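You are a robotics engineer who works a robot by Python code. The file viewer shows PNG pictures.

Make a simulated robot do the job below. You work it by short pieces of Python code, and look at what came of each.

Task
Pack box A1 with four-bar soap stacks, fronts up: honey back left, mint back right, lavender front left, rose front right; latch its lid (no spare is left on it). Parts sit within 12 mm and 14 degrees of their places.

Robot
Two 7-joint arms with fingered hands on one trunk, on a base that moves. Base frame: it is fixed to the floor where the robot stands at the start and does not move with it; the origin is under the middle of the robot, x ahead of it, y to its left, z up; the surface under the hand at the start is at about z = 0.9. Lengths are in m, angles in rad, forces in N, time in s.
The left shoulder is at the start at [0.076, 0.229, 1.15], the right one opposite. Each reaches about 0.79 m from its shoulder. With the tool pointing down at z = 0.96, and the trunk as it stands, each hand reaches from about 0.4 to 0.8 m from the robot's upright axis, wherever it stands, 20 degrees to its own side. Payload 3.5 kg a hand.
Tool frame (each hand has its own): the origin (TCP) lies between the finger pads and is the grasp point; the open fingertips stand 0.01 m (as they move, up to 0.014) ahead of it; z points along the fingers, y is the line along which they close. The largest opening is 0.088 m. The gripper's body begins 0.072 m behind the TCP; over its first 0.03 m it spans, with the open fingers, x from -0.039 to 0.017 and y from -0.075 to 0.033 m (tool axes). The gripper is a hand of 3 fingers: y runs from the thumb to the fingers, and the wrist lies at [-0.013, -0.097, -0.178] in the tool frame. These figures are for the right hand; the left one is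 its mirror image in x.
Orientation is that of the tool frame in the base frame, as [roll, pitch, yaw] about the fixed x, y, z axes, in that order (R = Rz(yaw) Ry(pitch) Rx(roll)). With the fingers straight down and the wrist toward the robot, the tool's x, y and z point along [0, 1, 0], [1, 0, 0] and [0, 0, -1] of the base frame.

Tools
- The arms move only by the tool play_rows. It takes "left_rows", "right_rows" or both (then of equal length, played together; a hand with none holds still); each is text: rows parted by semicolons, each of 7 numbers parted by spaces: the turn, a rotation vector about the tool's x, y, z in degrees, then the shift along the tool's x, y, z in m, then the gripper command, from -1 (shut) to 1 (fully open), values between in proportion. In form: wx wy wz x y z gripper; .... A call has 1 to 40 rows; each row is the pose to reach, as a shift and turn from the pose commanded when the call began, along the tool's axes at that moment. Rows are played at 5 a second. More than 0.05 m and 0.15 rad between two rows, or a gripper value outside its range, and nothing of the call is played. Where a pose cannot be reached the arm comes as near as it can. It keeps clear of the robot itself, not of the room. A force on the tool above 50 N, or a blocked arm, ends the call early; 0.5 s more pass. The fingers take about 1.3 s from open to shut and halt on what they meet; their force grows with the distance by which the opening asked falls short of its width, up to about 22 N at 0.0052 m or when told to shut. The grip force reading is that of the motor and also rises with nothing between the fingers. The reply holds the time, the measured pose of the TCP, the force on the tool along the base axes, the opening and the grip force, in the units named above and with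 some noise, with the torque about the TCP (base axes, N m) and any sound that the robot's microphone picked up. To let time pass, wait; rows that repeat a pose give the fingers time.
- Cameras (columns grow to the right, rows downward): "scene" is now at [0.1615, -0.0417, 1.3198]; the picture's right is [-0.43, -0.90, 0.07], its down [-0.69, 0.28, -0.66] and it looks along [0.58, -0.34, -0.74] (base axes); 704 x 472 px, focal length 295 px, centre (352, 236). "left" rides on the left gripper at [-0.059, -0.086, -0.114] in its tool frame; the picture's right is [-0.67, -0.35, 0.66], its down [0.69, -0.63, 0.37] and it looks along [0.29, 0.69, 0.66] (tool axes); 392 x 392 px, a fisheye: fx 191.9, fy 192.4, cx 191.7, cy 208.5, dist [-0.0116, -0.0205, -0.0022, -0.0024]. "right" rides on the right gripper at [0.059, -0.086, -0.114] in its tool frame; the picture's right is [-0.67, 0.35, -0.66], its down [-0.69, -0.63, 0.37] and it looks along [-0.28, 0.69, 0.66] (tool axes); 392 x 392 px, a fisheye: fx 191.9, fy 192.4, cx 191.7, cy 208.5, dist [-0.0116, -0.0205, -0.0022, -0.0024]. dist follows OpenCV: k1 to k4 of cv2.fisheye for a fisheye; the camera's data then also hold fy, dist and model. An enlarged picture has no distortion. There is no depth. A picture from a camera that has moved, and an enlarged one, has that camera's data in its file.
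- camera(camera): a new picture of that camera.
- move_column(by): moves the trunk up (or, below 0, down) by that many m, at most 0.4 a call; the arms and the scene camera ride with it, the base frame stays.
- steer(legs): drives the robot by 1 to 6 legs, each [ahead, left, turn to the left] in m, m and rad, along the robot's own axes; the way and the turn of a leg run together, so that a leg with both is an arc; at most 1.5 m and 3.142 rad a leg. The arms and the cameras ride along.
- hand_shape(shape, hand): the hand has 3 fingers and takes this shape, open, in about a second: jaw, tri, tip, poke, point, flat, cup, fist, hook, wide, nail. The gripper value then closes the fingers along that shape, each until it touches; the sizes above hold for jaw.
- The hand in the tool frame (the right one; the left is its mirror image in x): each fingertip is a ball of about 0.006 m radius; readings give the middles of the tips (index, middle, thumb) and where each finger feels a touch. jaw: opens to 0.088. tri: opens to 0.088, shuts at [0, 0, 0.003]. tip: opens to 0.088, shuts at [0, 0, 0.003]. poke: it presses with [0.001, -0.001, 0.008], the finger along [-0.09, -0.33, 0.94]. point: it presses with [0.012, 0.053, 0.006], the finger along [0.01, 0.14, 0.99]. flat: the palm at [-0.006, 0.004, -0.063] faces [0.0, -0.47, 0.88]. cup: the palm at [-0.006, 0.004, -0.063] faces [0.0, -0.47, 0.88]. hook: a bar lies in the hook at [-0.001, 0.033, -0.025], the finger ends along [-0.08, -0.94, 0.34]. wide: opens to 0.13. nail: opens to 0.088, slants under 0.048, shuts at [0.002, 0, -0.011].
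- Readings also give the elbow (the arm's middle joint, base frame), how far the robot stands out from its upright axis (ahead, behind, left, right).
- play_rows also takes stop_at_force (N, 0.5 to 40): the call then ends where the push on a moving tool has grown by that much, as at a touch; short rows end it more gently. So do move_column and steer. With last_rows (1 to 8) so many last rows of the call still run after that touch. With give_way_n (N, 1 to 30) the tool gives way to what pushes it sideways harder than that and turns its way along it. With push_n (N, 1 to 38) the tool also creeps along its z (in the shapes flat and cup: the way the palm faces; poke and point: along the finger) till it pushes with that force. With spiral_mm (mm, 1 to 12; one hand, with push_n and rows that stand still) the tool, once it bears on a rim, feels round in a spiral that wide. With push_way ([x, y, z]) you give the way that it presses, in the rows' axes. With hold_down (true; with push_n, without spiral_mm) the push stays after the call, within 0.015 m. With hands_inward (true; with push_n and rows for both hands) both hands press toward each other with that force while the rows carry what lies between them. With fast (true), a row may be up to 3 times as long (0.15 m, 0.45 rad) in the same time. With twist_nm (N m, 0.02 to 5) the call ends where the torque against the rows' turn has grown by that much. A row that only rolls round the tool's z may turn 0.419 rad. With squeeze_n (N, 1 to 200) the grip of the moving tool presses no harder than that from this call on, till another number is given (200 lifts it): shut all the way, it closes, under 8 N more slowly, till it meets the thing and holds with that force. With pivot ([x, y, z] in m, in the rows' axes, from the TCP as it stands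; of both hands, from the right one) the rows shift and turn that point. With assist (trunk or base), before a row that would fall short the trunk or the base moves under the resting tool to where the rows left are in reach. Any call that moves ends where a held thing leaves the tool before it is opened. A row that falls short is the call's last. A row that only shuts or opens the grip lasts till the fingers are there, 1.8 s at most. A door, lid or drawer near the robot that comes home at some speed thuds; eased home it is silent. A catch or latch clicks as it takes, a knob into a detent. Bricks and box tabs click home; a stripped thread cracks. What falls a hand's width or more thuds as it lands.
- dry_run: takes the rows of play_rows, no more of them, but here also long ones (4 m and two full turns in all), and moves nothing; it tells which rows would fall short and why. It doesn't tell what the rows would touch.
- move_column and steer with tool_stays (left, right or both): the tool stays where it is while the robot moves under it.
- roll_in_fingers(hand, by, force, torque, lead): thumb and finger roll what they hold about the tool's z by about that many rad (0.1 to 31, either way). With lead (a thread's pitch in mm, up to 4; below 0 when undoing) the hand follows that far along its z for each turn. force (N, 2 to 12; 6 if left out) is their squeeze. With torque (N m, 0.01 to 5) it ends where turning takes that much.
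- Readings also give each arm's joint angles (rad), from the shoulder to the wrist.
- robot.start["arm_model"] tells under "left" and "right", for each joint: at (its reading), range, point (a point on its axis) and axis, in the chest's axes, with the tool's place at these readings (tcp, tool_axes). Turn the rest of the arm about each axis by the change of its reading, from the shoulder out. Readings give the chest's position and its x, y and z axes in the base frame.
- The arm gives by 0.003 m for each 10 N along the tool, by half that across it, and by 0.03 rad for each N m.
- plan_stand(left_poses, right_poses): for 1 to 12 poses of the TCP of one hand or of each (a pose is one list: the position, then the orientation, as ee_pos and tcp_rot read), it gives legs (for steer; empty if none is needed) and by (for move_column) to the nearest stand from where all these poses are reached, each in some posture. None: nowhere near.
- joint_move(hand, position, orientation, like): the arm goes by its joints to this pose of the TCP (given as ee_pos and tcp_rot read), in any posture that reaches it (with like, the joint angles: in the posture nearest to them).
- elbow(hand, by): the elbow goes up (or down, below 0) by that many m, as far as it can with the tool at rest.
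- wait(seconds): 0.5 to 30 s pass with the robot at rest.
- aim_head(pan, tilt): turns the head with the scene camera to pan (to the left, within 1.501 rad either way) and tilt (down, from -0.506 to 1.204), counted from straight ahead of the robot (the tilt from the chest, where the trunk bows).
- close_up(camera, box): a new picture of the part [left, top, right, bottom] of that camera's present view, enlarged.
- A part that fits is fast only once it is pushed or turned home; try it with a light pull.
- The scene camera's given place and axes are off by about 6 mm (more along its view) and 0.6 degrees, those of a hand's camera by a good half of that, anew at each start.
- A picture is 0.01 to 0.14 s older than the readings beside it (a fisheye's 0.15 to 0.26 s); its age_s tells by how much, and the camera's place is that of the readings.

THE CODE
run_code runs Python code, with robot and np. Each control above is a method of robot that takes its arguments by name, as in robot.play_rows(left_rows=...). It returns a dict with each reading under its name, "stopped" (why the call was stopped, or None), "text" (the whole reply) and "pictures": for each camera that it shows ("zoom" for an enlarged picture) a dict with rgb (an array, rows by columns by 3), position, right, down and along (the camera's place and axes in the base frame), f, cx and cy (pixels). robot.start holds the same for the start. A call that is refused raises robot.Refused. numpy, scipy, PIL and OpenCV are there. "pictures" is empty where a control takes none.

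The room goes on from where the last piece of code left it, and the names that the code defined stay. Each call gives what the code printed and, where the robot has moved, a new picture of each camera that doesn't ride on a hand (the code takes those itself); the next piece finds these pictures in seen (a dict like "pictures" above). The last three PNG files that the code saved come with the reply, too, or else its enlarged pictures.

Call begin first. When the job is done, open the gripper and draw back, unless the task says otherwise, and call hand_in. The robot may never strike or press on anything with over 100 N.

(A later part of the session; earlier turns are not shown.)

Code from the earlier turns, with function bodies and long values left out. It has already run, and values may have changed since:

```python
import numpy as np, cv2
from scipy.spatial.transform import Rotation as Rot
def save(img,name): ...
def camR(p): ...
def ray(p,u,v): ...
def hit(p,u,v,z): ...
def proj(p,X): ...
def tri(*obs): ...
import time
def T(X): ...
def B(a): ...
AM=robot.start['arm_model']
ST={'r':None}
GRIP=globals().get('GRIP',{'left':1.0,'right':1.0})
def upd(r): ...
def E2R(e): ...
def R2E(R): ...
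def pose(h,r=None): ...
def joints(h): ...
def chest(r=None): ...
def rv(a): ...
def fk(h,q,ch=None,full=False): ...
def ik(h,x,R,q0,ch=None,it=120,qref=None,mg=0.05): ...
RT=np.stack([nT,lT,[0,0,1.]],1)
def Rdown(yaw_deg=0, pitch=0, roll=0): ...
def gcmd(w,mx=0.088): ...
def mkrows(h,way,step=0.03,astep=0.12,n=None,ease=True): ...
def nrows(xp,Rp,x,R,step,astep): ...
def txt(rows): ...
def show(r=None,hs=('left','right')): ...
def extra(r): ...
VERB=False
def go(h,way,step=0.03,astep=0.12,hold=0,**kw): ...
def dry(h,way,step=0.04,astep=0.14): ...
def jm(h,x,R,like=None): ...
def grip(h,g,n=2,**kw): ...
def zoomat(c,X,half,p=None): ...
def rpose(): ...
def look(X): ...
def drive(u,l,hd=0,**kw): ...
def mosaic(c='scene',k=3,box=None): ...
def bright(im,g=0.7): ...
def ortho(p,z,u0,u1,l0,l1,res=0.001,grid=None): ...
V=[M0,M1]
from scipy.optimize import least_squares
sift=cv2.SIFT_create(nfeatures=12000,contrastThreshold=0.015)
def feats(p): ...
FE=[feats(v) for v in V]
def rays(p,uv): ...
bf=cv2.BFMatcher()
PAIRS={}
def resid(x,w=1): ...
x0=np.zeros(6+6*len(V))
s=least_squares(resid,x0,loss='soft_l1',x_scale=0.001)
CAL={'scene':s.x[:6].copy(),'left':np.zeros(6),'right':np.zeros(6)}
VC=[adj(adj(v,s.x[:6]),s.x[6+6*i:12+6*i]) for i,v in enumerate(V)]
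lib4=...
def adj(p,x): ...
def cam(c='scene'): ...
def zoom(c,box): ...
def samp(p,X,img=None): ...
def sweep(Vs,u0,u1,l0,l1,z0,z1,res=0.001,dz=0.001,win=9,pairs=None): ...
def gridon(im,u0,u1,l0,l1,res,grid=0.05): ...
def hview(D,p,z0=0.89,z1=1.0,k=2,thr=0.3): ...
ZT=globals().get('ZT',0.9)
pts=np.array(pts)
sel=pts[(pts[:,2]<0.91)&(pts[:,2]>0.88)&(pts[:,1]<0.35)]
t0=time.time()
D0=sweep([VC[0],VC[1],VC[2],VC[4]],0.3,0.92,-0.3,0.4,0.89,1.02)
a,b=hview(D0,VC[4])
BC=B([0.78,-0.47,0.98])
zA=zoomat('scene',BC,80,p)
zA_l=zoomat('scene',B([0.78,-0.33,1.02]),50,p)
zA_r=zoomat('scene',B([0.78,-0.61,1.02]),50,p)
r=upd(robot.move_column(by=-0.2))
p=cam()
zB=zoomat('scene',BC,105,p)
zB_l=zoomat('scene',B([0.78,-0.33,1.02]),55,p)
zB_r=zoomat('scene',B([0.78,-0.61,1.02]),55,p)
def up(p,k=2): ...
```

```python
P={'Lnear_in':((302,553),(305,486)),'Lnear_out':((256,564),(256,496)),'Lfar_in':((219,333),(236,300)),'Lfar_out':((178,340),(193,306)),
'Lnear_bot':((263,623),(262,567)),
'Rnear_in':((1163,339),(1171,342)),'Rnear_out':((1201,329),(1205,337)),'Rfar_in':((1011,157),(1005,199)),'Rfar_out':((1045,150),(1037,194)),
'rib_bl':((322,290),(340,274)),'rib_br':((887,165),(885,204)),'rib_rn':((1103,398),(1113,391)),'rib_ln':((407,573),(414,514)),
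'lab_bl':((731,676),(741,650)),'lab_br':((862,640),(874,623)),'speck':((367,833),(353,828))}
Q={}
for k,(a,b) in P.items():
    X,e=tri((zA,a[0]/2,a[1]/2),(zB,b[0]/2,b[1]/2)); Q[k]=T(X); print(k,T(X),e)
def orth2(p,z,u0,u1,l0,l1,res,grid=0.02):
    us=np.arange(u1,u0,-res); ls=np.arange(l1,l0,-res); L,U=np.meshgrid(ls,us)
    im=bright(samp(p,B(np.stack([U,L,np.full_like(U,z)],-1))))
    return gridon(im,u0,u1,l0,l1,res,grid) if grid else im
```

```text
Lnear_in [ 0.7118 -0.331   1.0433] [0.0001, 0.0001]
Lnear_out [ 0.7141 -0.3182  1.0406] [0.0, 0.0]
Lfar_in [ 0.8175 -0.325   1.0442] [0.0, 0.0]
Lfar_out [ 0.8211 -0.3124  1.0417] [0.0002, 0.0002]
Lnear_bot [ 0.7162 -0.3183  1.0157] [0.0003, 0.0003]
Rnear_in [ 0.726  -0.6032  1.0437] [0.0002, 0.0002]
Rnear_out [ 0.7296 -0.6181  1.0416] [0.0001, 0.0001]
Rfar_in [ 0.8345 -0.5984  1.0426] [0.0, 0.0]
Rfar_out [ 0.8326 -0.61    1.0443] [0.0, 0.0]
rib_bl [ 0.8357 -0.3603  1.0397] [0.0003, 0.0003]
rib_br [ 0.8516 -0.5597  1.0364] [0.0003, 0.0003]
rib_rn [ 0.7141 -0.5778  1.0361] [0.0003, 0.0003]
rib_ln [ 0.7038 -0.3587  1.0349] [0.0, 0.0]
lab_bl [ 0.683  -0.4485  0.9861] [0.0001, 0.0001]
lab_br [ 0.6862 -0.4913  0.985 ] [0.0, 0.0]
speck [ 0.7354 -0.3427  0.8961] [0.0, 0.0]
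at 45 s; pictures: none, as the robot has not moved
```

```python
lib5=r'''
BOX=globals().get('BOX',dict(u=0.7725,l=-0.4644,yaw=3.1))
def RB(bx=None): bx=bx or BOX; return RT@rv([0,0,np.radians(bx['yaw'])])
def BX(a,bx=None):
    bx=bx or BOX; return np.asarray(a,float)@RB(bx).T+B([bx['u'],bx['l'],0])
def XB(X,bx=None):
    bx=bx or BOX; return (np.asarray(X,float)-B([bx['u'],bx['l'],0]))@RB(bx)
def orthb(p,z,a0=-0.12,a1=0.12,b0=-0.17,b1=0.17,res=0.0005,grid=0.02,bx=None):
    us=np.arange(a1,a0,-res); ls=np.arange(b1,b0,-res); L,U=np.meshgrid(ls,us)
    im=bright(samp(p,BX(np.stack([U,L,np.full_like(U,z)],-1),bx)))
    return gridon(im,a0,a1,b0,b1,res,grid) if grid else im
def rrect(a,b,r,z,n=6):
    P=[]
    for sa,sb,t0 in [(1,1,0),(-1,1,90),(-1,-1,180),(1,-1,270)]:
        for t in np.radians(np.linspace(t0,t0+90,n)):
            P.append([sa*(a-r)+r*np.cos(t),sb*(b-r)+r*np.sin(t),z])
    return np.array(P)
def draw(im,p,X,col=(255,255,0),k=1,closed=True):
    X=np.asarray(X)
    if p.get('model')=='fisheye':
        Y=np.vstack([X,X[:1]]) if closed else X
        X=np.concatenate([np.linspace(Y[i],Y[i+1],6) for i in range(len(Y)-1)])
    uv=proj(p,X)*k-0.5
    cv2.polylines(im,[np.round(np.clip(uv,-5000,5000)*16).astype(np.int32)],closed,col,1,cv2.LINE_AA,4); return im
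def up(p,k=2,g=0.7):
    return cv2.resize(bright(p['rgb'],g),None,fx=k,fy=k,interpolation=cv2.INTER_CUBIC)
'''
open('lib5.py','w').write(lib5); exec(lib5)
def prof(p,k,pts):
    return [ray(p,u/k,v/k) for u,v in pts]
# points on the edges of the front and back profile, in both views: intersect in the (a,z) plane
def inter2(o1,d1,o2,d2,ax=0):
    o1=XB(o1);o2=XB(o2);d1=d1@RB();d2=d2@RB()
    A=np.array([[d1[ax],-d2[ax]],[d1[2],-d2[2]]]); t=np.linalg.solve(A,[o2[ax]-o1[ax],o2[2]-o1[2]])
    return (o1+t[0]*d1)[[ax,2]]
ims=[]
for p in (zA,zB):
    c=XB(p['position']); print(c)
    ims.append(orthb(p,1.044,-0.15,0.13,grid=0.02))
save(np.hstack(ims),'a.png')
# brightness profiles along the middle line
import matplotlib
```

```text
[-0.5941  0.2212  1.5413]
[-0.4969  0.2117  1.3463]
Traceback (most recent call last):
  File "code18", line 43, in <module>
    import matplotlib
ModuleNotFoundError: No module named 'matplotlib'
at 45 s; pictures: a.png
```

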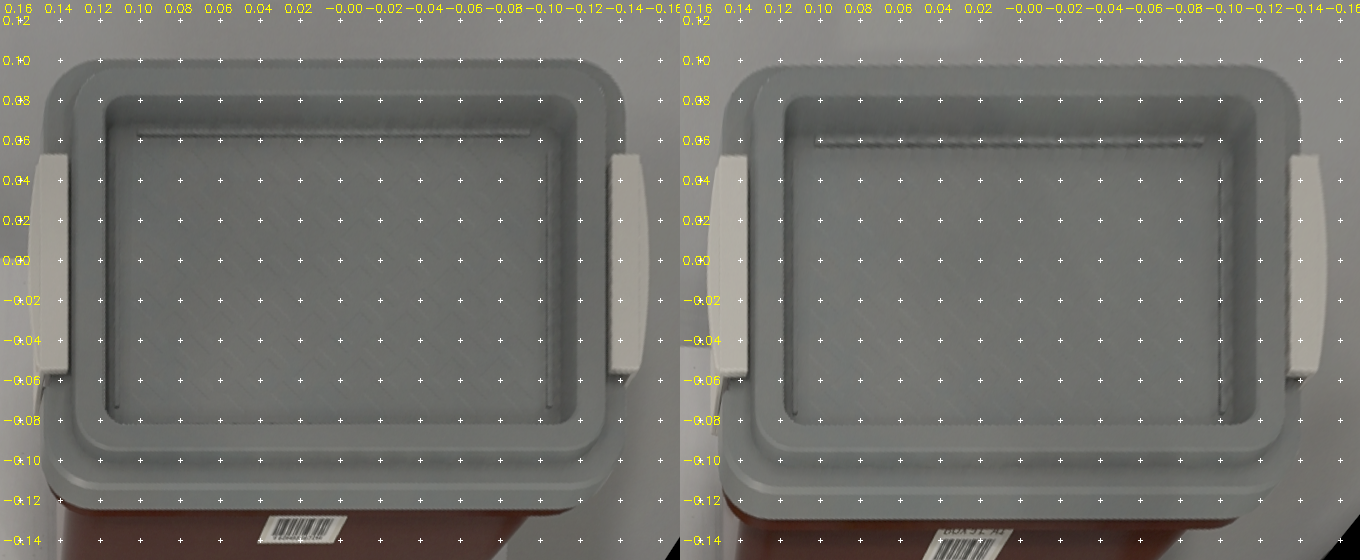

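```python
rng=np.random.default_rng(0)
def fam(h,x,R,ch=None,n=40,top=4,pr=True):
    rg=np.array(AM[h]['range']); sols=[]
    for i in range(n):
        q0=rng.uniform(rg[:,0],rg[:,1]); q0[:4]=np.array([0.6,0.9,0.9,1.2])+rng.normal(0,0.5,4)
        q,e=ik(h,x,R,np.clip(q0,rg[:,0]+.1,rg[:,1]-.1),ch,it=60)
        if e<1e-3:
            P=fk(h,q,ch,True)[2]; mg=np.minimum(q-rg[:,0],rg[:,1]-q); mg[3]+=0.3
            sols.append((mg.min(),q,T(P[3])))
    out=[]
    for sg in (-1,1):
        s=sorted([a for a in sols if np.sign(a[1][5])==sg],key=lambda a:-a[0])
        for a in s[:top//2]:
            out.append(a)
            if pr: print('   mg %.2f'%a[0],a[1].round(2),'elbow',a[2].round(2))
    return out
c,C=chest(); ch=(c+B([0.035,0,0]),C)
def Rax(y,z):
    y=np.array(y,float);z=np.array(z,float);z/=np.linalg.norm(z);y=y-z*(y@z);y/=np.linalg.norm(y)
    return RT@np.stack([np.cross(y,z),y,z],1)
print(RT.T@Rdown(0,0,25))
for nm,h,x,R in [('back','right',BX([0.035,0.04,0.915]),Rdown(3)),('front','right',BX([-0.038,0.04,0.915]),Rdown(3,0,25)),
  ('handR','right',B([0.55,-0.25,1.12]),Rax([1,0,0],[0,1,0])),('handL','left',B([0.55,-0.25,1.15]),Rax([1,0,0],[0,-1,0])),
  ('L4','left',B([0.64,-0.09,0.95]),Rdown(-70)),('L1','left',B([0.65,0.155,0.97]),Rdown(15)),('Hb','left',B([0.565,-0.035,0.95]),Rdown(30)),('M4','left',B([0.775,-0.135,0.93]),Rdown(-115)),('M4b','left',B([0.775,-0.135,0.93]),Rdown(65)),('R1','right',B([0.53,-0.36,0.91]),Rdown(-37))]:
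    print(nm); fam(h,x,R,ch,n=24)
```

```text
[[ 0.      0.9063 -0.4226]
 [ 1.     -0.     -0.    ]
 [ 0.     -0.4226 -0.9063]]
back
   mg 1.22 [ 1.57  0.82 -1.34  1.16  1.47 -1.12  1.09] elbow [ 0.47 -0.6   1.12]
   mg 1.11 [ 1.35  0.71 -0.88  1.16  1.28 -1.38  1.03] elbow [ 0.46 -0.59  1.06]
   mg 0.38 [ 1.21 -0.02  0.47  1.15  2.39  1.73  2.49] elbow [ 0.45 -0.43  0.98]
   mg 0.27 [ 1.29 -0.13  0.72  1.15  2.22  1.67  2.37] elbow [ 0.44 -0.39  0.99]
front
   mg 0.57 [ 1.24  0.41 -0.24  1.07  1.4  -2.29  1.15] elbow [ 0.47 -0.53  1.01]
   mg 0.53 [ 1.23  0.37 -0.17  1.07  1.34 -2.33  1.14] elbow [ 0.47 -0.52  1.01]
   mg 0.40 [1.23 0.25 0.04 1.07 2.46 2.41 2.38] elbow [ 0.46 -0.49  1.  ]
   mg 0.35 [1.23 0.27 0.   1.07 2.51 2.4  2.41] elbow [ 0.46 -0.49  1.  ]
handR
   mg 0.46 [ 0.66  0.35 -0.19  2.35  1.1  -1.19  1.96] elbow [ 0.35 -0.56  0.88]
   mg 0.45 [ 0.77  0.73 -0.41  2.36  0.88 -0.86  2.26] elbow [ 0.37 -0.65  0.94]
   mg 0.19 [ 0.68  0.49 -0.26  2.35 -2.67  1.07 -1.67] elbow [ 0.35 -0.59  0.89]
   mg 0.14 [ 1.45  1.27 -1.27  2.39  2.72  0.62  0.11] elbow [ 0.39 -0.71  1.15]
handL
   mg 0.47 [ 0.75  0.21 -0.13  2.34  1.14 -1.4   2.  ] elbow [0.37 0.02 0.88]
   mg 0.47 [ 0.78  0.38 -0.21  2.34  1.09 -1.25  2.1 ] elbow [0.38 0.07 0.9 ]
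   mg 0.15 [ 0.84  0.6  -0.33  2.35 -2.72  1.06 -1.46] elbow [0.39 0.12 0.94]
   mg 0.14 [ 0.84  0.58 -0.33  2.35 -2.72  1.07 -1.48] elbow [0.39 0.12 0.93]
L4
   mg 0.77 [ 1.25  1.08 -0.88  1.69  2.09 -1.32 -0.06] elbow [0.41 0.2  1.09]
   mg 0.65 [ 1.52  1.19 -1.28  1.7   2.22 -1.05 -0.22] elbow [0.41 0.2  1.15]
   mg 0.73 [ 1.06  0.89 -0.52  1.68 -2.13  1.65  2.23] elbow [0.41 0.17 1.03]
   mg 0.69 [ 1.77  1.21 -1.64  1.7  -1.22  0.86  2.31] elbow [0.41 0.19 1.2 ]
L1
   mg 0.98 [ 0.76  1.33 -0.31  1.83  1.51 -1.67  1.31] elbow [0.3  0.27 1.07]
   mg 0.98 [ 0.79  1.39 -0.4   1.84  1.52 -1.6   1.31] elbow [0.3  0.27 1.09]
   mg 0.46 [ 1.16  1.59 -0.95  1.86 -2.33  1.3  -2.54] elbow [0.3  0.27 1.16]
   mg 0.34 [ 1.26 -0.06  1.07  1.86  1.76  2.26  1.63] elbow [ 0.45 -0.06  0.98]
Hb
   mg 0.24 [ 1.17  1.06 -0.83  2.28  1.88 -2.55  2.76] elbow [0.4  0.2  1.07]
   mg 0.23 [ 1.15  1.05 -0.8   2.28  1.9  -2.59  2.77] elbow [0.4  0.2  1.06]
   mg 0.05 [ 0.77 -0.35  0.19  2.26  1.2   2.67  2.02] elbow [ 0.33 -0.13  0.89]
   mg 0.05 [ 0.77 -0.35  0.19  2.26  1.2   2.67  2.02] elbow [ 0.33 -0.13  0.89]
M4
M4b
   mg 0.47 [ 1.61  0.25 -0.95  0.67  1.39 -2.25  2.53] elbow [ 0.49 -0.06  1.09]
   mg 0.47 [ 1.62  0.25 -0.97  0.67  1.4  -2.24  2.53] elbow [ 0.49 -0.06  1.09]
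   mg 0.19 [ 1.53 -0.21  0.6   0.66  1.38  2.06 -2.59] elbow [ 0.45 -0.14  1.05]
   mg 0.06 [ 1.59  0.23 -0.86  0.67  2.8   2.28 -2.27] elbow [ 0.48 -0.06  1.09]
R1
   mg 0.05 [ 1.76  0.84 -1.57  2.24 -2.81  2.21 -1.49] elbow [ 0.47 -0.59  1.17]
   mg 0.05 [ 1.76  0.84 -1.57  2.24 -2.81  2.21 -1.49] elbow [ 0.47 -0.59  1.17]
at 45 s; pictures: none, as the robot has not moved
```

```python
HC=B([0.60,-0.30,1.25])
look(HC+np.array([0,0,0.05])); p=cam()
u,v=proj(p,HC+np.array([0,0,0.07])); ZB=[int(u-200),int(v-134),int(u+200),int(v+134)]
print(ZB)
BG=zoom('scene',ZB)
print(dry('right',(HC,Rdown(0),gcmd(0.066)))[:300])
go('right',(HC,Rdown(0),gcmd(0.066)),hold=3); show(); print(joints('right'),T(np.array(ST['r']['right_elbow'])),ST['r']['right_fingertips'])
z=zoom('scene',ZB); save(np.hstack([bright(z['rgb']),bright(BG['rgb'])]),'a.png')
for y in (-40,60,90,120): print(y,dry('right',(HC,Rdown(y),None))[:200])
```

```text
[154, 140, 554, 408]
every row is in reach
right fingertips at the last pose, as now bent (base frame): [[0.484, -0.523, 1.25], [0.479, -0.536, 1.249], [0.391, -0.489, 1.251]]
right joints allow a turn about the tool's z of: [1.047, -1.745]
l T [0.4044 0.1176 1.2198] y [1.    0.004 0.01 ] z [ 0.01  -0.002 -1.   ] F [ 1.   0.2 -0.7] op 0.0879 gf 0.1
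r T [ 0.5992 -0.2995  1.251 ] y [1.    0.003 0.003] z [ 0.003 -0.002 -1.   ] F [0.3 0.  0.5] op 0.0658 gf 0.0
[ 2.082  0.749 -0.859  1.429  2.234 -2.443  1.99 ] [ 0.4213 -0.5375  1.2669] [[0.0051, 0.0389, 0.0032], [-0.0091, 0.0397, 0.0032], [-0.0002, -0.0387, 0.003]]
-40 every row is in reach
right fingertips at the last pose, as now bent (base frame): [[0.459, -0.542, 1.248], [0.447, -0.548, 1.248], [0.42, -0.474, 1.248]]
60 every row is in reach
right fingertips at the last pose, as now bent (base frame): [[0.465, -0.482, 1.248], [0.474, -0.493, 1.248], [0.406, -0.533, 1.248]]
90 every row is in reach
right fingertips at the last pose, as now bent (base frame): [[0.448, -0.471, 1.248], [0.461, -0.477, 1.248], [0.422, -0.545, 1.248]]
120 right hand would fall short: row 14, 15 (row 14: joint 5 at its end (1 is at the shoulder); short by 0.002 m and 0.157 rad; another posture of the arm reaches the last pose; with assist the robot look
at 52 s; pictures: scene, a.png
```

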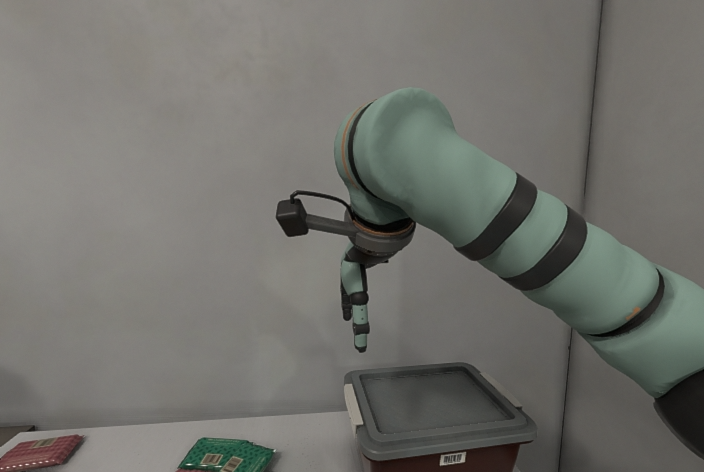

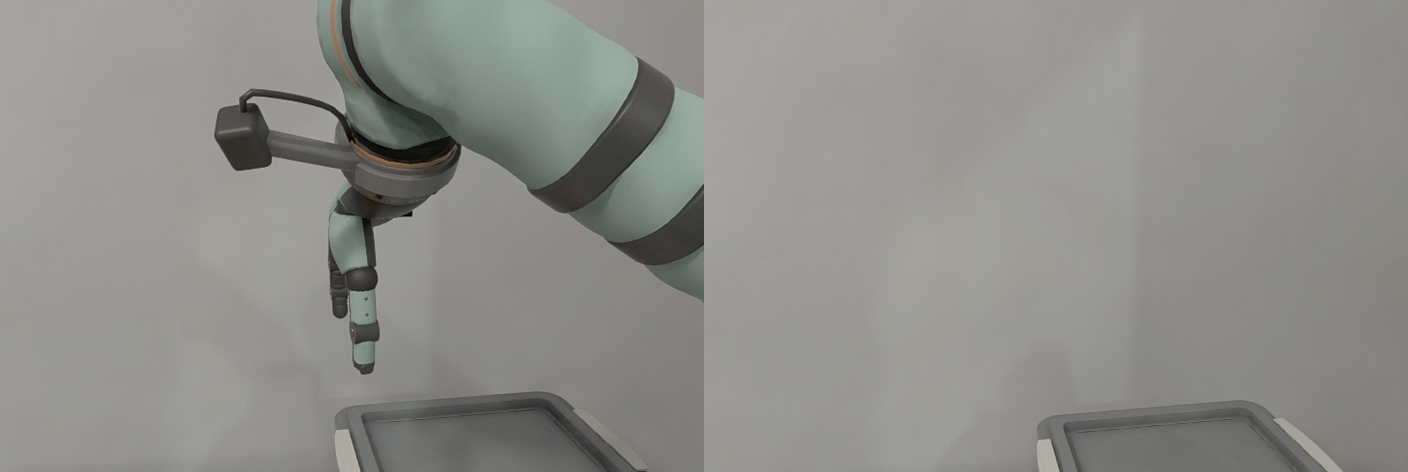

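```python
HV=[]
for y in (-50,-25,-8,20,50,80,100):
    go('right',(HC+np.array([0,0,0.02]),Rdown(y),None),hold=2)
    z=zoom('scene',ZB); HV.append((z,pose('right'),np.array(ST['r']['right_fingertips'])))
def toolplane(z,ps,ax,off=0,res=0.0004,a0=-0.15,a1=0.09,z0=-0.2,z1=0.03):
    x,R=ps; A,Z=np.meshgrid(np.arange(a0,a1,res),np.arange(z0,z1,res))
    P=np.zeros(A.shape+(3,)); P[...,ax]=A; P[...,2]=Z; P[...,1-ax]=off
    im=bright(samp(z,P@R.T+x)).copy()
    for a in np.arange(np.ceil(a0/0.02)*0.02,a1,0.02):
        cv2.putText(im,'%d'%round(a*1000),(int((a-a0)/res)-10,12),0,0.4,(255,255,0),1)
        for zz in np.arange(np.ceil(z0/0.02)*0.02,z1,0.02):
            cv2.drawMarker(im,(int((a-a0)/res),int((zz-z0)/res)),(255,0,0),cv2.MARKER_CROSS,5,1)
    for zz in np.arange(np.ceil(z0/0.02)*0.02,z1,0.02): cv2.putText(im,'%d'%round(zz*1000),(2,int((zz-z0)/res)+4),0,0.4,(255,255,0),1)
    return im
z,ps,ft=HV[5]; print((z['position']-ps[0])@ps[1])
a=toolplane(z,ps,1,0,res=0.0003)
for f in ft: cv2.circle(a,(int((f[1]+0.15)/0.0003),int((f[2]+0.2)/0.0003)),20,(0,0,255),1)
z,ps,ft=HV[2]; print((z['position']-ps[0])@ps[1])
b=toolplane(z,ps,0,-0.06,res=0.0003,a0=-0.08,a1=0.1)
save(np.hstack([a,b]),'a.png')
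save(np.vstack([np.hstack([bright(HV[i][0]['rgb']) for i in (0,3)]),np.hstack([bright(HV[i][0]['rgb']) for i in (4,6)])]),'b.png')
```

```text
right joints allow a turn about the tool's z of: [0.0, -2.618]
right joints allow a turn about the tool's z of: [0.524, -2.094]
right joints allow a turn about the tool's z of: [0.698, -1.745]
right joints allow a turn about the tool's z of: [1.222, -1.396]
right joints allow a turn about the tool's z of: [1.745, -0.873]
right joints allow a turn about the tool's z of: [2.269, -0.349]
right joints allow a turn about the tool's z of: [2.618, 0.0]
[ 0.3257 -0.0123 -0.1115]
[ 0.0017 -0.3277 -0.1158]
at 63 s; pictures: scene, a.png, b.png
```

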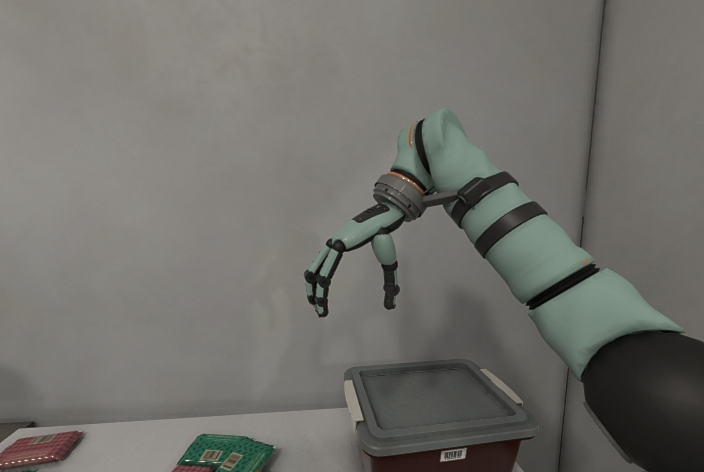

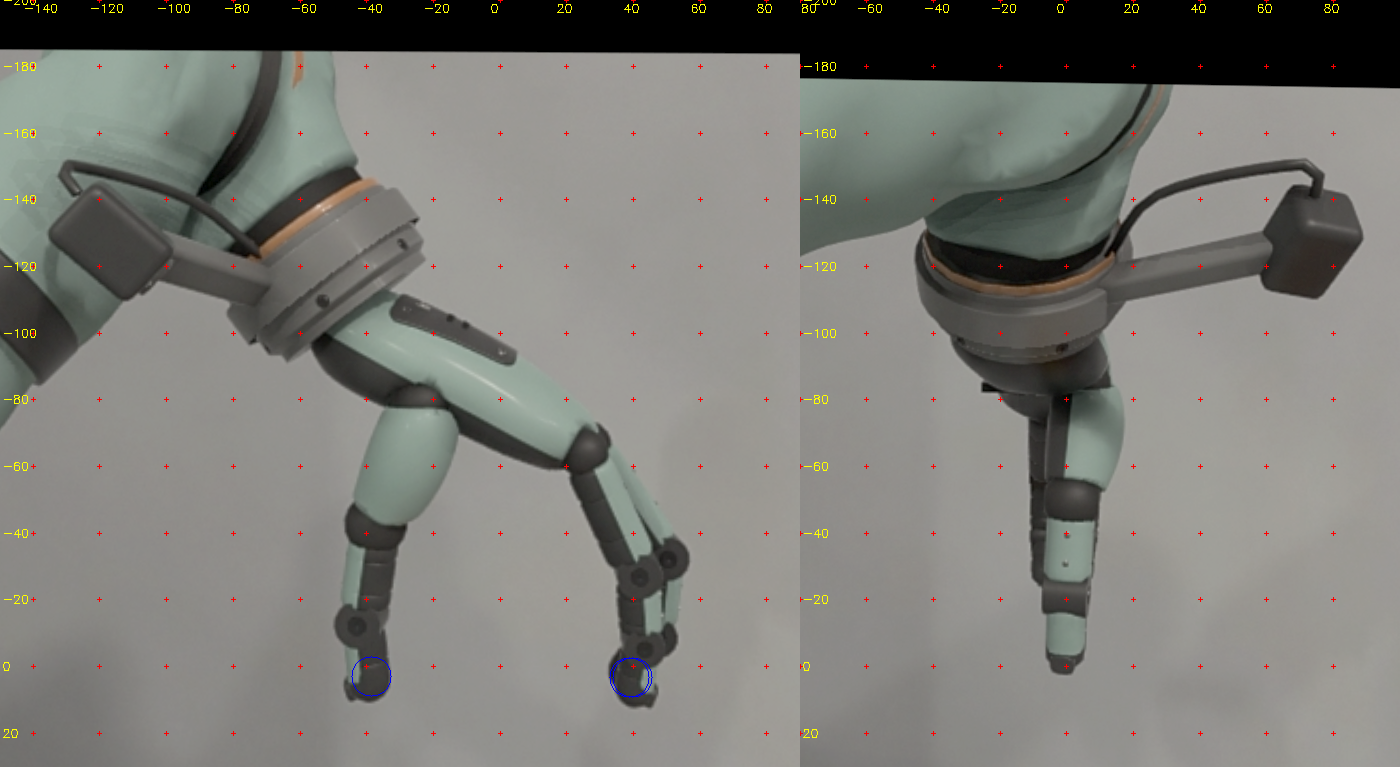

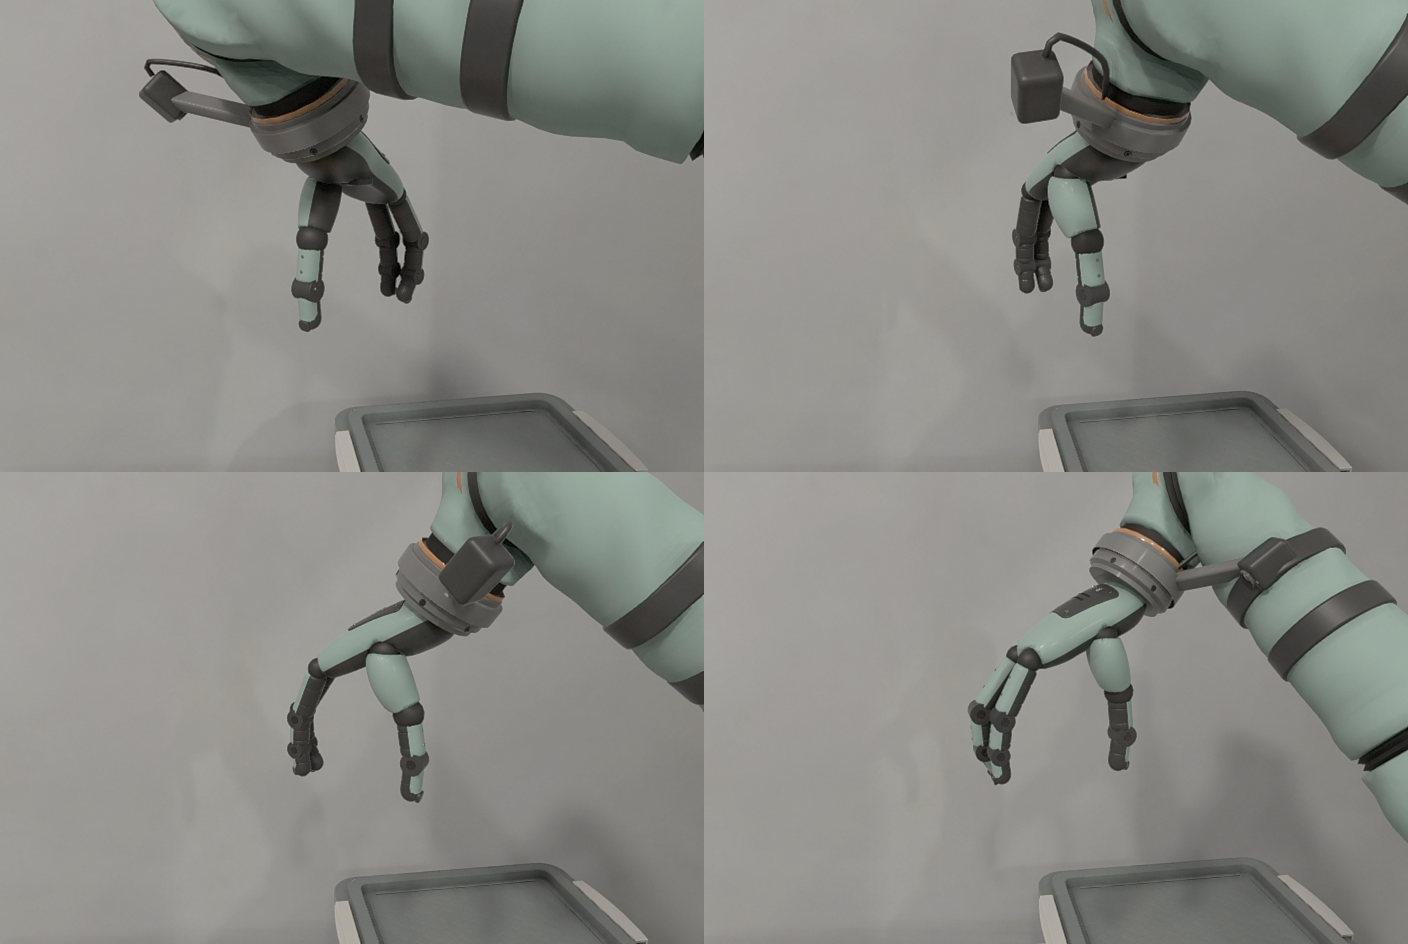

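```python
_extra0=extra
def extra(r):
    ls=[l for l in r['text'].split('\n') if not l.startswith(('left_','right_','time_s','trunk travel','robot x','stands out','chest','head pan')) and 'joints allow' not in l]
    ls+=[l for l in r['text'].split('\n') if 'touch' in l and l.startswith(('left_','right_'))]
    if r.get('stopped'): print('STOPPED:',r['stopped'])
    ls=[l for l in ls if l.strip() and (not r.get('stopped') or r['stopped'] not in l)]
    if ls: print(' | '.join(ls))
def shape(h,s):
    r=upd(robot.hand_shape(shape=s,hand=h)); GRIP[h]=1.0; extra(r); return r
def arm(h):
    x,R,P,A=fk(h,joints(h),full=True); print(h,'q',joints(h).round(2),'elbow',T(np.array(ST['r'][h+'_elbow'])).round(3),'wrist',T(P[5]).round(3))
go('right',(HC+np.array([0,0,0.02]),Rdown(80),None))
shape('right','poke'); print(ST['r']['right_fingertips'])
z=zoom('scene',ZB); a=toolplane(z,pose('right'),1,0,res=0.0004)
go('right',(HC+np.array([0,0,0.02]),Rdown(-8),None))
z=zoom('scene',ZB); b=toolplane(z,pose('right'),0,0,res=0.0004,a0=-0.08,a1=0.1)
go('right',(B([0.62,-0.55,1.17]),Rdown(0),None)); arm('right')
drive(0.103,-0.25,0)
x,R=pose('left'); go('left',(x+B([-0.03,0.03,0]),Rdown(-35),None)); arm('left')
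l=cam('left'); save(np.hstack([a,b]),'a.png'); save(up(l),'b.png')
look(BC)
```

```text
[[0.0011, 0.0065, 0.004], [-0.0088, -0.0029, -0.0379], [0.0089, 0.0025, -0.0338]]
right q [ 1.7   1.42 -0.84  1.68  2.08 -1.91  1.29] elbow [ 0.327 -0.719  1.207] wrist [ 0.522 -0.56   1.35 ]
robot (array([ 0.1015, -0.247 ]), 0.0040000000000000036) [0.587, 0.263, 0.595, 0.54]
left q [-1.08  1.67  2.07  1.86  2.86 -1.96  0.55] elbow [0.126 0.278 1.206] wrist [0.329 0.208 1.4  ]
at 76 s; pictures: scene, a.png, b.png
```

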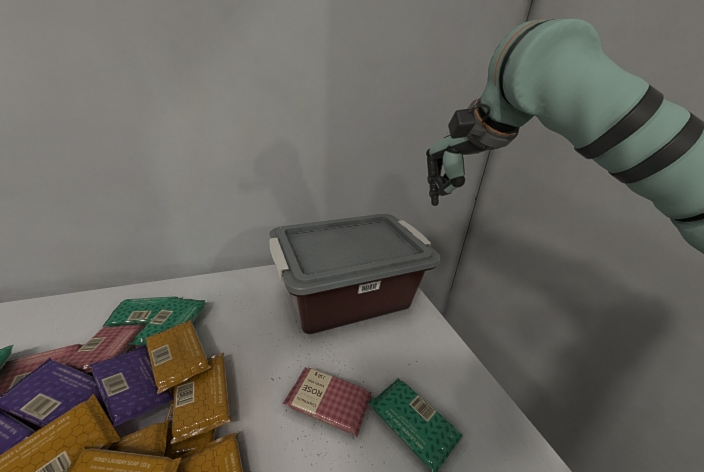

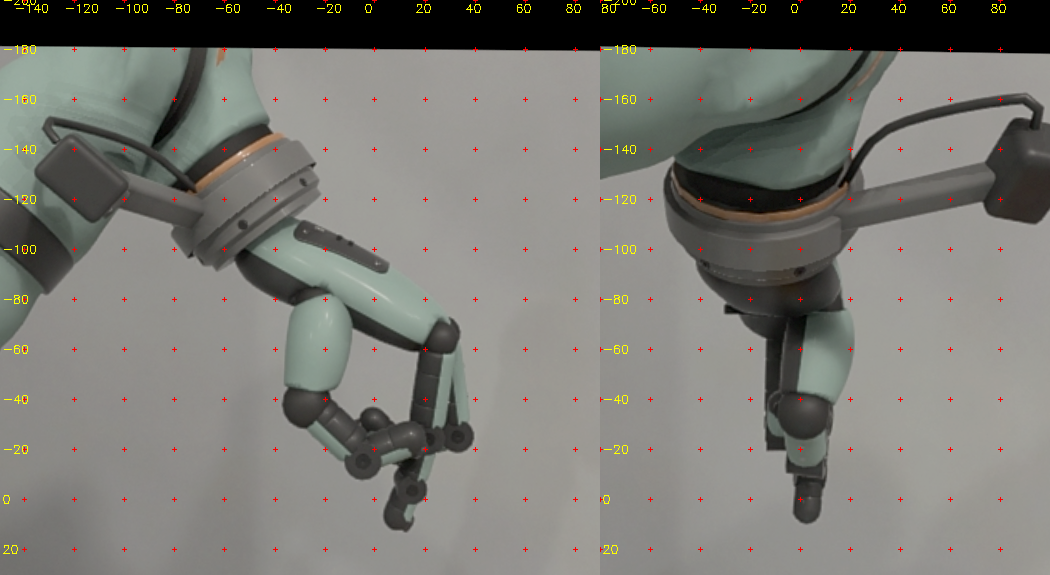

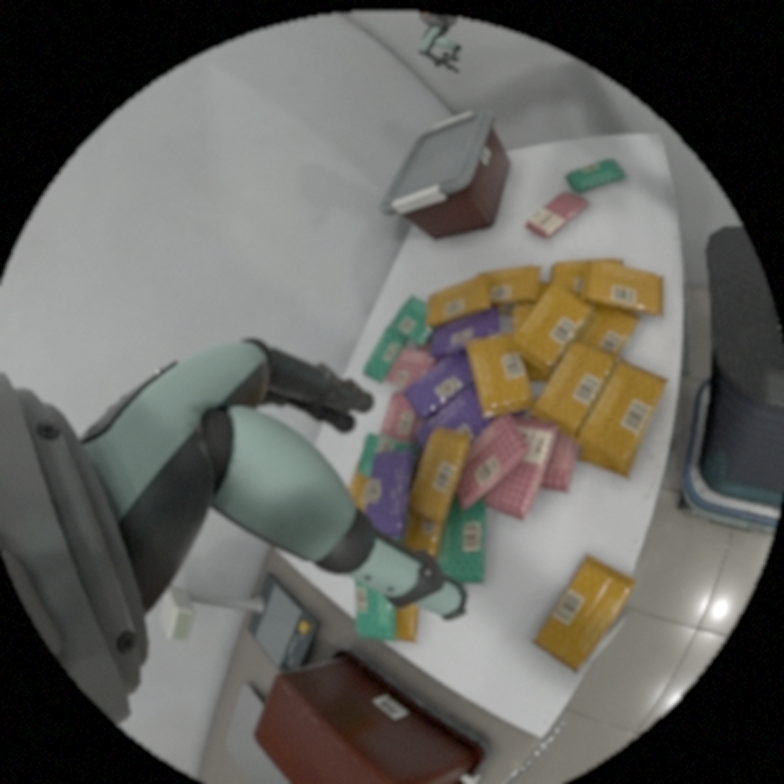

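```python
def nice(h,x,R,ch=None,ez=None,seed=None):
    # elbow-up solution in the usual wrist family
    best=None; rg=np.array(AM[h]['range'])
    seeds=[np.array([1.5,1.0,-1.1,1.5,1.8,-1.4,1.0]),np.array([1.7,1.2,-1.4,1.7,2.0,-1.2,0.3]),np.array([1.3,0.8,-0.7,1.5,1.5,-1.7,1.3]),np.array([1.2,1.3,-0.9,1.9,1.5,-1.5,1.8])]
    if seed is not None: seeds=[seed]
    for s0 in seeds:
        q,e=ik(h,x,R,s0,ch,qref=s0)
        if e>1e-3 or q[5]>0: continue
        P=fk(h,q,ch,True)[2]; mg=np.minimum(q-rg[:,0],rg[:,1]-q); mg[3]+=0.2
        sc=min(mg.min(),0.6)-3*max(0,(ez or P[5][2]-0.08)-P[3][2])
        if best is None or sc>best[0]: best=(sc,q,T(P[3]),mg.min())
    return best
def jmn(h,x,R,ez=None):
    b=nice(h,x,R,ez=ez); print('like',b[1].round(2),'elbow',b[2].round(2),'mg',round(b[3],2))
    q0=joints(h); path=np.array([T(fk(h,q0+(b[1]-q0)*s,full=True)[2][3]) for s in np.linspace(0,1,11)]); tp=np.array([T(fk(h,q0+(b[1]-q0)*s)[0]) for s in np.linspace(0,1,11)])
    print('elbow path z min',path[:,2].min().round(3),'tcp z min',tp[:,2].min().round(3),'u max',tp[:,0].max().round(3))
    r=jm(h,x,R,like=b[1]); arm(h); return r
grip('left',-1)
jmn('left',B([0.62,-0.1,1.2]),Rdown(-35,0,-10))
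XH=BX([-0.045,0.075,1.034])
print(dry('left',[(XH+[0,0,0.08],None,None),(XH,None,None)])[:200])
go('left',(XH+[0,0,0.05],None,None),hold=1); arm('left'); show()
```

```text
like [ 2.1   1.36 -1.26  1.82  2.15 -1.3   0.79] elbow [0.36 0.2  1.26] mg 0.72
elbow path z min 1.109 tcp z min 1.157 u max 0.62
left q [ 2.1   1.37 -1.26  1.82  2.16 -1.31  0.79] elbow [0.356 0.198 1.263] wrist [ 0.522 -0.014  1.362]
every row is in reach
left fingertips at the last pose, as now bent (base frame): [[0.51, -0.642, 1.034], [0.526, -0.638, 1.033], [0.52, -0.643, 1.036]]
left q [ 2.07  0.37 -1.39  1.03  1.75 -1.09  0.91] elbow [ 0.471 -0.065  1.217] wrist [ 0.628 -0.305  1.248]
l T [ 0.7259 -0.3908  1.0873] y [ 0.807 -0.567  0.169] z [ 0.137 -0.099 -0.986] F [ 0.3 -0.2  0.3] op 0.0 gf 21.6
r T [ 0.652  -0.5514  1.1714] y [ 1.    -0.004  0.001] z [ 0.001  0.001 -1.   ] F [-0.7 -0.2 -0.1] op 0.0 gf 0.0
at 88 s; pictures: scene
```

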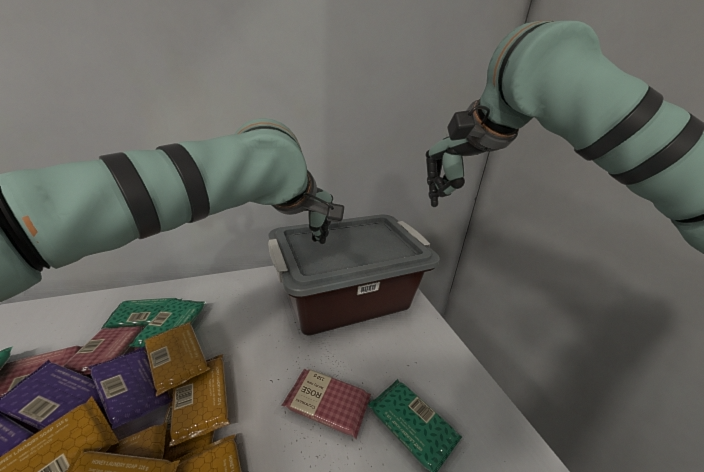

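```python
def fine(h,x,R,tol=0.0008,n=3,**kw):
    for i in range(n):
        xx,RR=pose(h)
        if np.linalg.norm(xx-x)<tol and Rot.from_matrix(RR.T@R).magnitude()<0.008: break
        go(h,(x,R,None),hold=1,**kw)
TIPR=np.array([0.0011,0.0065,0.004])
Rl=Rdown(3,0,0)
def tipto(h,Xb,R,tip): return BX(Xb)-R@tip
go('right',(tipto('right',[0,-0.1535,1.075],Rl,TIPR),Rl,None),hold=1); fine('right',tipto('right',[0,-0.1535,1.06],Rl,TIPR),Rl); arm('right')
x,R=pose('left')
go('left',(XH+[0,0,0.02],None,None),hold=1)
go('left',(XH+[0,0,0.003],None,None),step=0.002,stop_at_force=3); show()
x,R=pose('left'); print('tips',XB(np.array(ST['r']['left_fingertips'])@R.T+x))
p=cam(); z=zoomat('scene',BX([0,-0.15,1.04]),45,p); save(up(z),'a.png')
rr=cam('right'); z=zoomat('right',BX([0,-0.15,1.04]),60,rr); save(bright(z['rgb']),'b.png')
```

```text
right q [ 1.48  1.17 -0.79  1.16  1.76 -1.56  0.7 ] elbow [ 0.407 -0.689  1.143] wrist [ 0.675 -0.633  1.245]
STOPPED: stopped in row 7 (left hand): the force on the tool changed by as much as was asked; the commanded pose now lies on the row's line, as far along as the tool got
l T [ 0.7221 -0.3914  1.0441] y [ 0.807 -0.567  0.169] z [ 0.137 -0.099 -0.986] F [1.2 0.4 0.4] op 0.0 gf 22.3
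r T [ 0.7728 -0.6183  1.064 ] y [ 0.998  0.056 -0.001] z [-0.001  0.003 -1.   ] F [ 0.1 -0.2  0.5] op 0.0 gf 0.0
tips [[-0.0528  0.0736  1.0423]
 [-0.0389  0.0838  1.0414]
 [-0.043   0.0766  1.0444]]
at 95 s; pictures: scene, a.png, b.png
```

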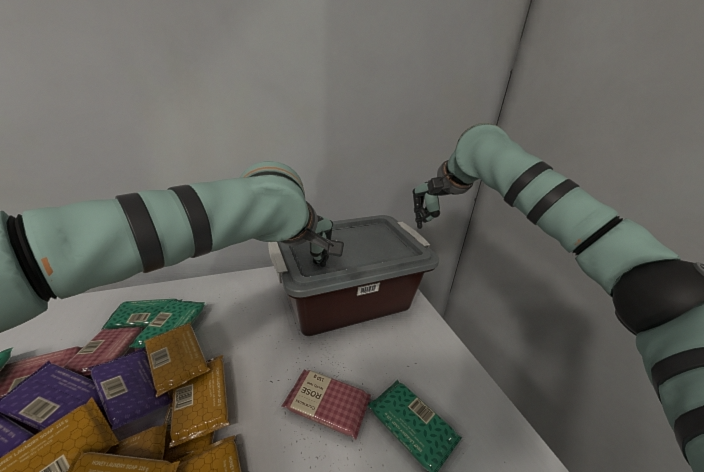

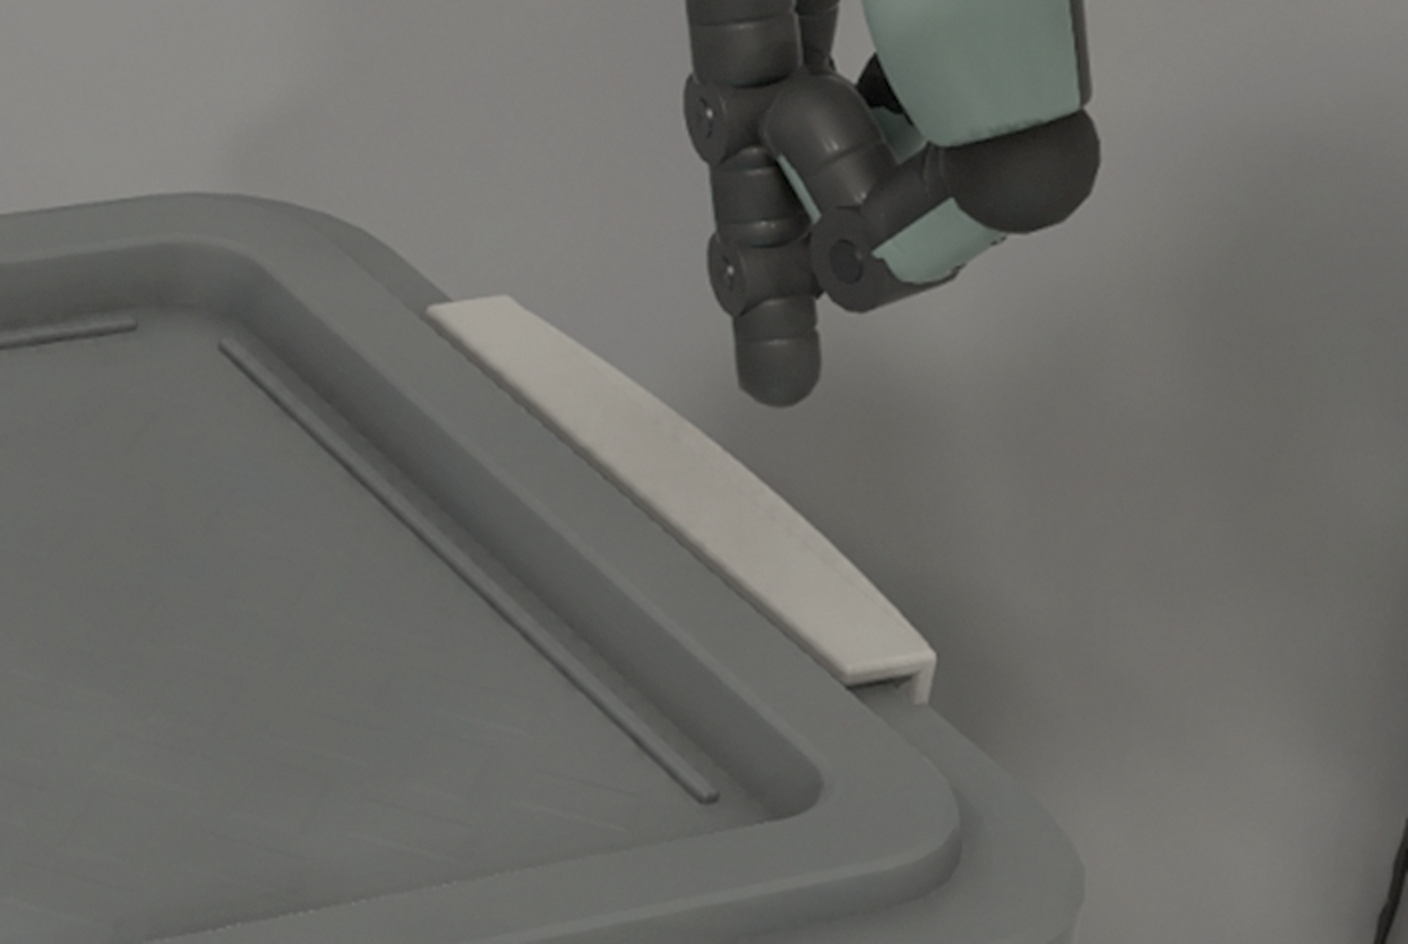

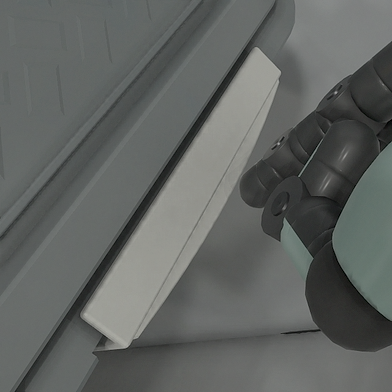

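```python
def still(h,n=5,**kw):
    r=upd(robot.play_rows(**{h+'_rows':'; '.join(['0 0 0 0 0 0 %.4f'%GRIP[h]]*n)},**kw)); extra(r); return r
def rel(h,dw,n=1,hold=0,drot=None,g=None,**kw):
    # shift (base axes) from the commanded pose
    x,R=pose(h); d=R.T@np.asarray(dw,float); w=np.zeros(3) if drot is None else np.degrees(R.T@np.asarray(drot,float))
    g=GRIP[h] if g is None else g
    rows=[np.r_[w*i/n,d*i/n,g] for i in range(1,n+1)]; rows+=[rows[-1]]*hold
    r=upd(robot.play_rows(**{h+'_rows':txt(rows)},**kw)); GRIP[h]=g; extra(r); return r
def tipB(h,i=0):
    x,R=pose(h); return XB(np.array(ST['r'][h+'_fingertips'])[i]@R.T+x)
def FB(h): return (np.array(ST['r'][h+'_contact_force'])@RB()).round(1)
def vb(a): return RB()@np.asarray(a,float)
still('left',6,push_n=12,hold_down=True,push_way=list(pose('left')[1].T@np.array([0,0,-1.]))); show()
rel('right',[0,0,-0.018],n=12,stop_at_force=3); print(tipB('right'),FB('right'),FB('left'))
```

```text
left_touch: [-, [0.0078, 0.0008, 0.0059], -]
l T [ 0.722  -0.3926  1.0434] y [ 0.804 -0.566  0.179] z [ 0.148 -0.1   -0.984] F [ 3.1 -1.2 11.6] op 0.0 gf 22.0
r T [ 0.773  -0.6186  1.0641] y [ 0.998  0.056 -0.001] z [-0.001  0.003 -1.   ] F [ 0.2 -0.5  0.3] op 0.0 gf 0.0
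STOPPED: stopped in row 12 (right hand): the force on the tool changed by as much as was asked; the commanded pose now lies on the row's line, as far along as the tool got
left_touch: [-, [0.0075, 0.0005, 0.0064], -] | right_touch: [[0.0038, 0.0028, 0.0076], -, -]
[-0.0071 -0.1538  1.0475] [-0.9 -0.1  0.9] [ 1.8 -0.3 12.1]
at 99 s; pictures: scene
```

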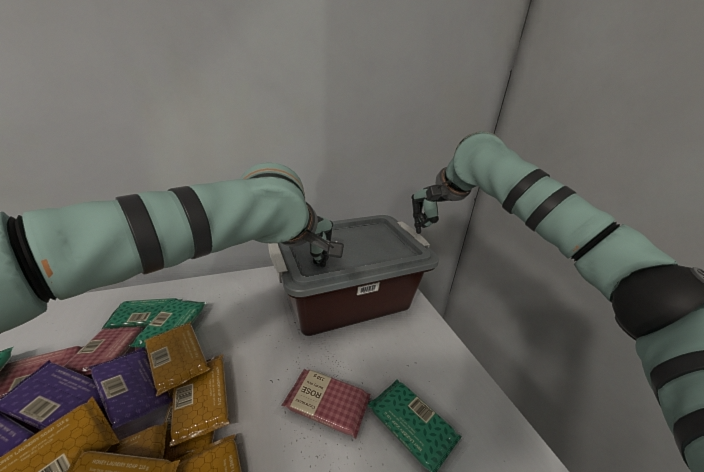

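```python
print(ST['r']['right_fingertips'])
for i in range(6):
    r=rel('right',vb([0,-0.0004,-0.001]),n=1,hold=2); print(i,tipB('right'),FB('right'),FB('left'))
    if np.linalg.norm(FB('right'))>14: break
p=cam(); z=zoomat('scene',BX([0,-0.15,1.04]),45,p); save(bright(z['rgb']),'a.png')
rr=cam('right'); z=zoomat('right',BX([0,-0.15,1.04]),60,rr); save(bright(z['rgb']),'b.png')
```

```text
[[0.0013, 0.0003, 0.0033], [-0.0083, -0.0023, -0.0385], [0.0047, -0.0026, -0.0332]]
left_touch: [-, [0.0079, 0.0, 0.0061], -] | right_touch: [[0.004, 0.0041, 0.0087], -, -]
0 [-0.0089 -0.1528  1.0478] [0.8 0.2 3.5] [ 3.4 -1.2 11.1]
left_touch: [-, [0.0077, 0.0005, 0.0063], -] | right_touch: [[0.0041, 0.0032, 0.0081], -, -]
1 [-0.0099 -0.1512  1.0479] [ 1.2 -0.3  3.7] [ 2.7 -1.5 11.1]
left_touch: [-, [0.0083, 0.0004, 0.0062], -] | right_touch: [[0.0053, 0.0017, 0.008], -, -]
2 [-0.0107 -0.1507  1.0485] [ 1.4 -0.9  5.2] [ 3.7 -1.3 11.5]
left_touch: [-, [0.0083, 0.0, 0.0065], -] | right_touch: [[0.0036, 0.0018, 0.0087], -, -]
3 [-0.0108 -0.1505  1.0485] [ 1.6 -1.7  4.9] [ 2.4 -2.  11.5]
left_touch: [-, [0.0083, 0.0003, 0.0061], -] | right_touch: [[0.0046, 0.0027, 0.008], -, -]
4 [-0.0098 -0.1514  1.0482] [0.4 0.1 8. ] [ 2.8  0.1 10.8]
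left_touch: [-, [0.0076, 0.0002, 0.0055], -] | right_touch: [[0.0023, 0.0082, 0.0101], -, -]
5 [-0.0048 -0.1577  1.0424] [-2.8 -5.   5.3] [ 1.6  3.3 11.7]
at 105 s; pictures: scene, a.png, b.png
```

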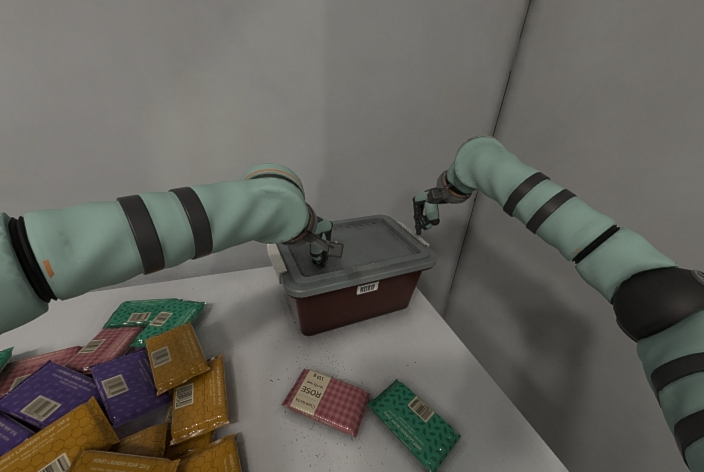

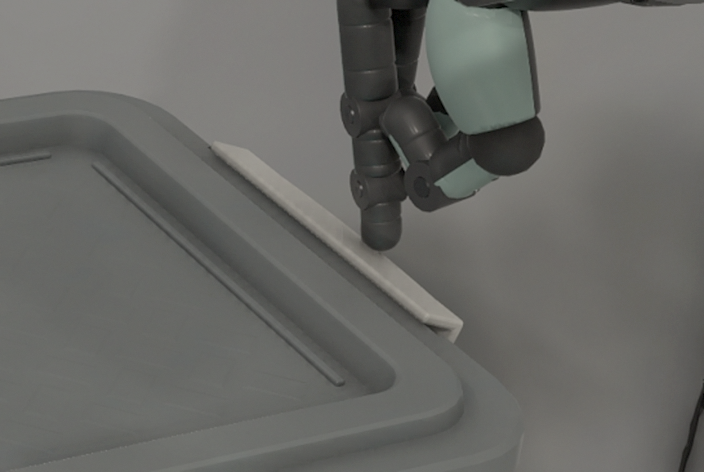

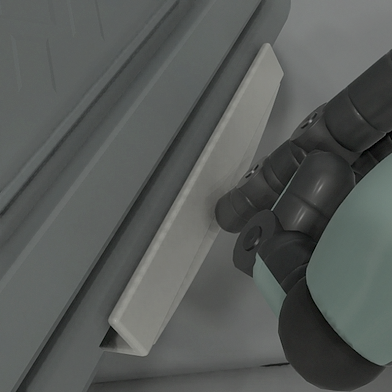

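```python
def extra(r):
    ls=[l for l in r['text'].split('\n') if not l.startswith(('left_','right_','time_s','trunk travel','robot x','stands out','chest','head pan')) and 'joints allow' not in l]
    if VERB: ls+=[l for l in r['text'].split('\n') if 'touch' in l and l.startswith(('left_','right_'))]
    if r.get('stopped'): print('STOPPED:',r['stopped'][:110])
    ls=[l for l in ls if l.strip() and (not r.get('stopped') or r['stopped'] not in l)]
    if ls: print(' | '.join(ls))
for i in range(5):
    r=rel('right',vb([0,-0.002,-0.0008]),n=1,hold=2); print(i,tipB('right'),FB('right'),FB('left'),r.get('right_touch'))
    if np.linalg.norm(FB('right'))>12: break
p=cam(); z=zoomat('scene',BX([0,-0.15,1.04]),45,p); save(bright(z['rgb']),'a.png')
rr=cam('right'); z=zoomat('right',BX([0,-0.15,1.04]),60,rr); save(bright(z['rgb']),'b.png')
```

```text
0 [-0.0051 -0.1566  1.0418] [ 0.6 -3.   2.4] [ 0.8  2.1 11.2] [[0.0029, 0.0069, 0.0092], None, None]
1 [-0.0066 -0.1595  1.0405] [ 0.6 -2.2  0.6] [ 1.1  1.4 12. ] [[0.0039, 0.0059, 0.0079], None, None]
2 [-0.007  -0.1605  1.0399] [0.5 0.2 0.6] [ 0.9  1.8 11.4] None
3 [-0.0067 -0.1613  1.0389] [0.4 0.  0.7] [ 0.4  1.1 11. ] None
4 [-0.0066 -0.1641  1.0371] [-0.  -0.2 -0.1] [ 1.6  1.7 12.6] None
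at 110 s; pictures: scene, a.png, b.png
```

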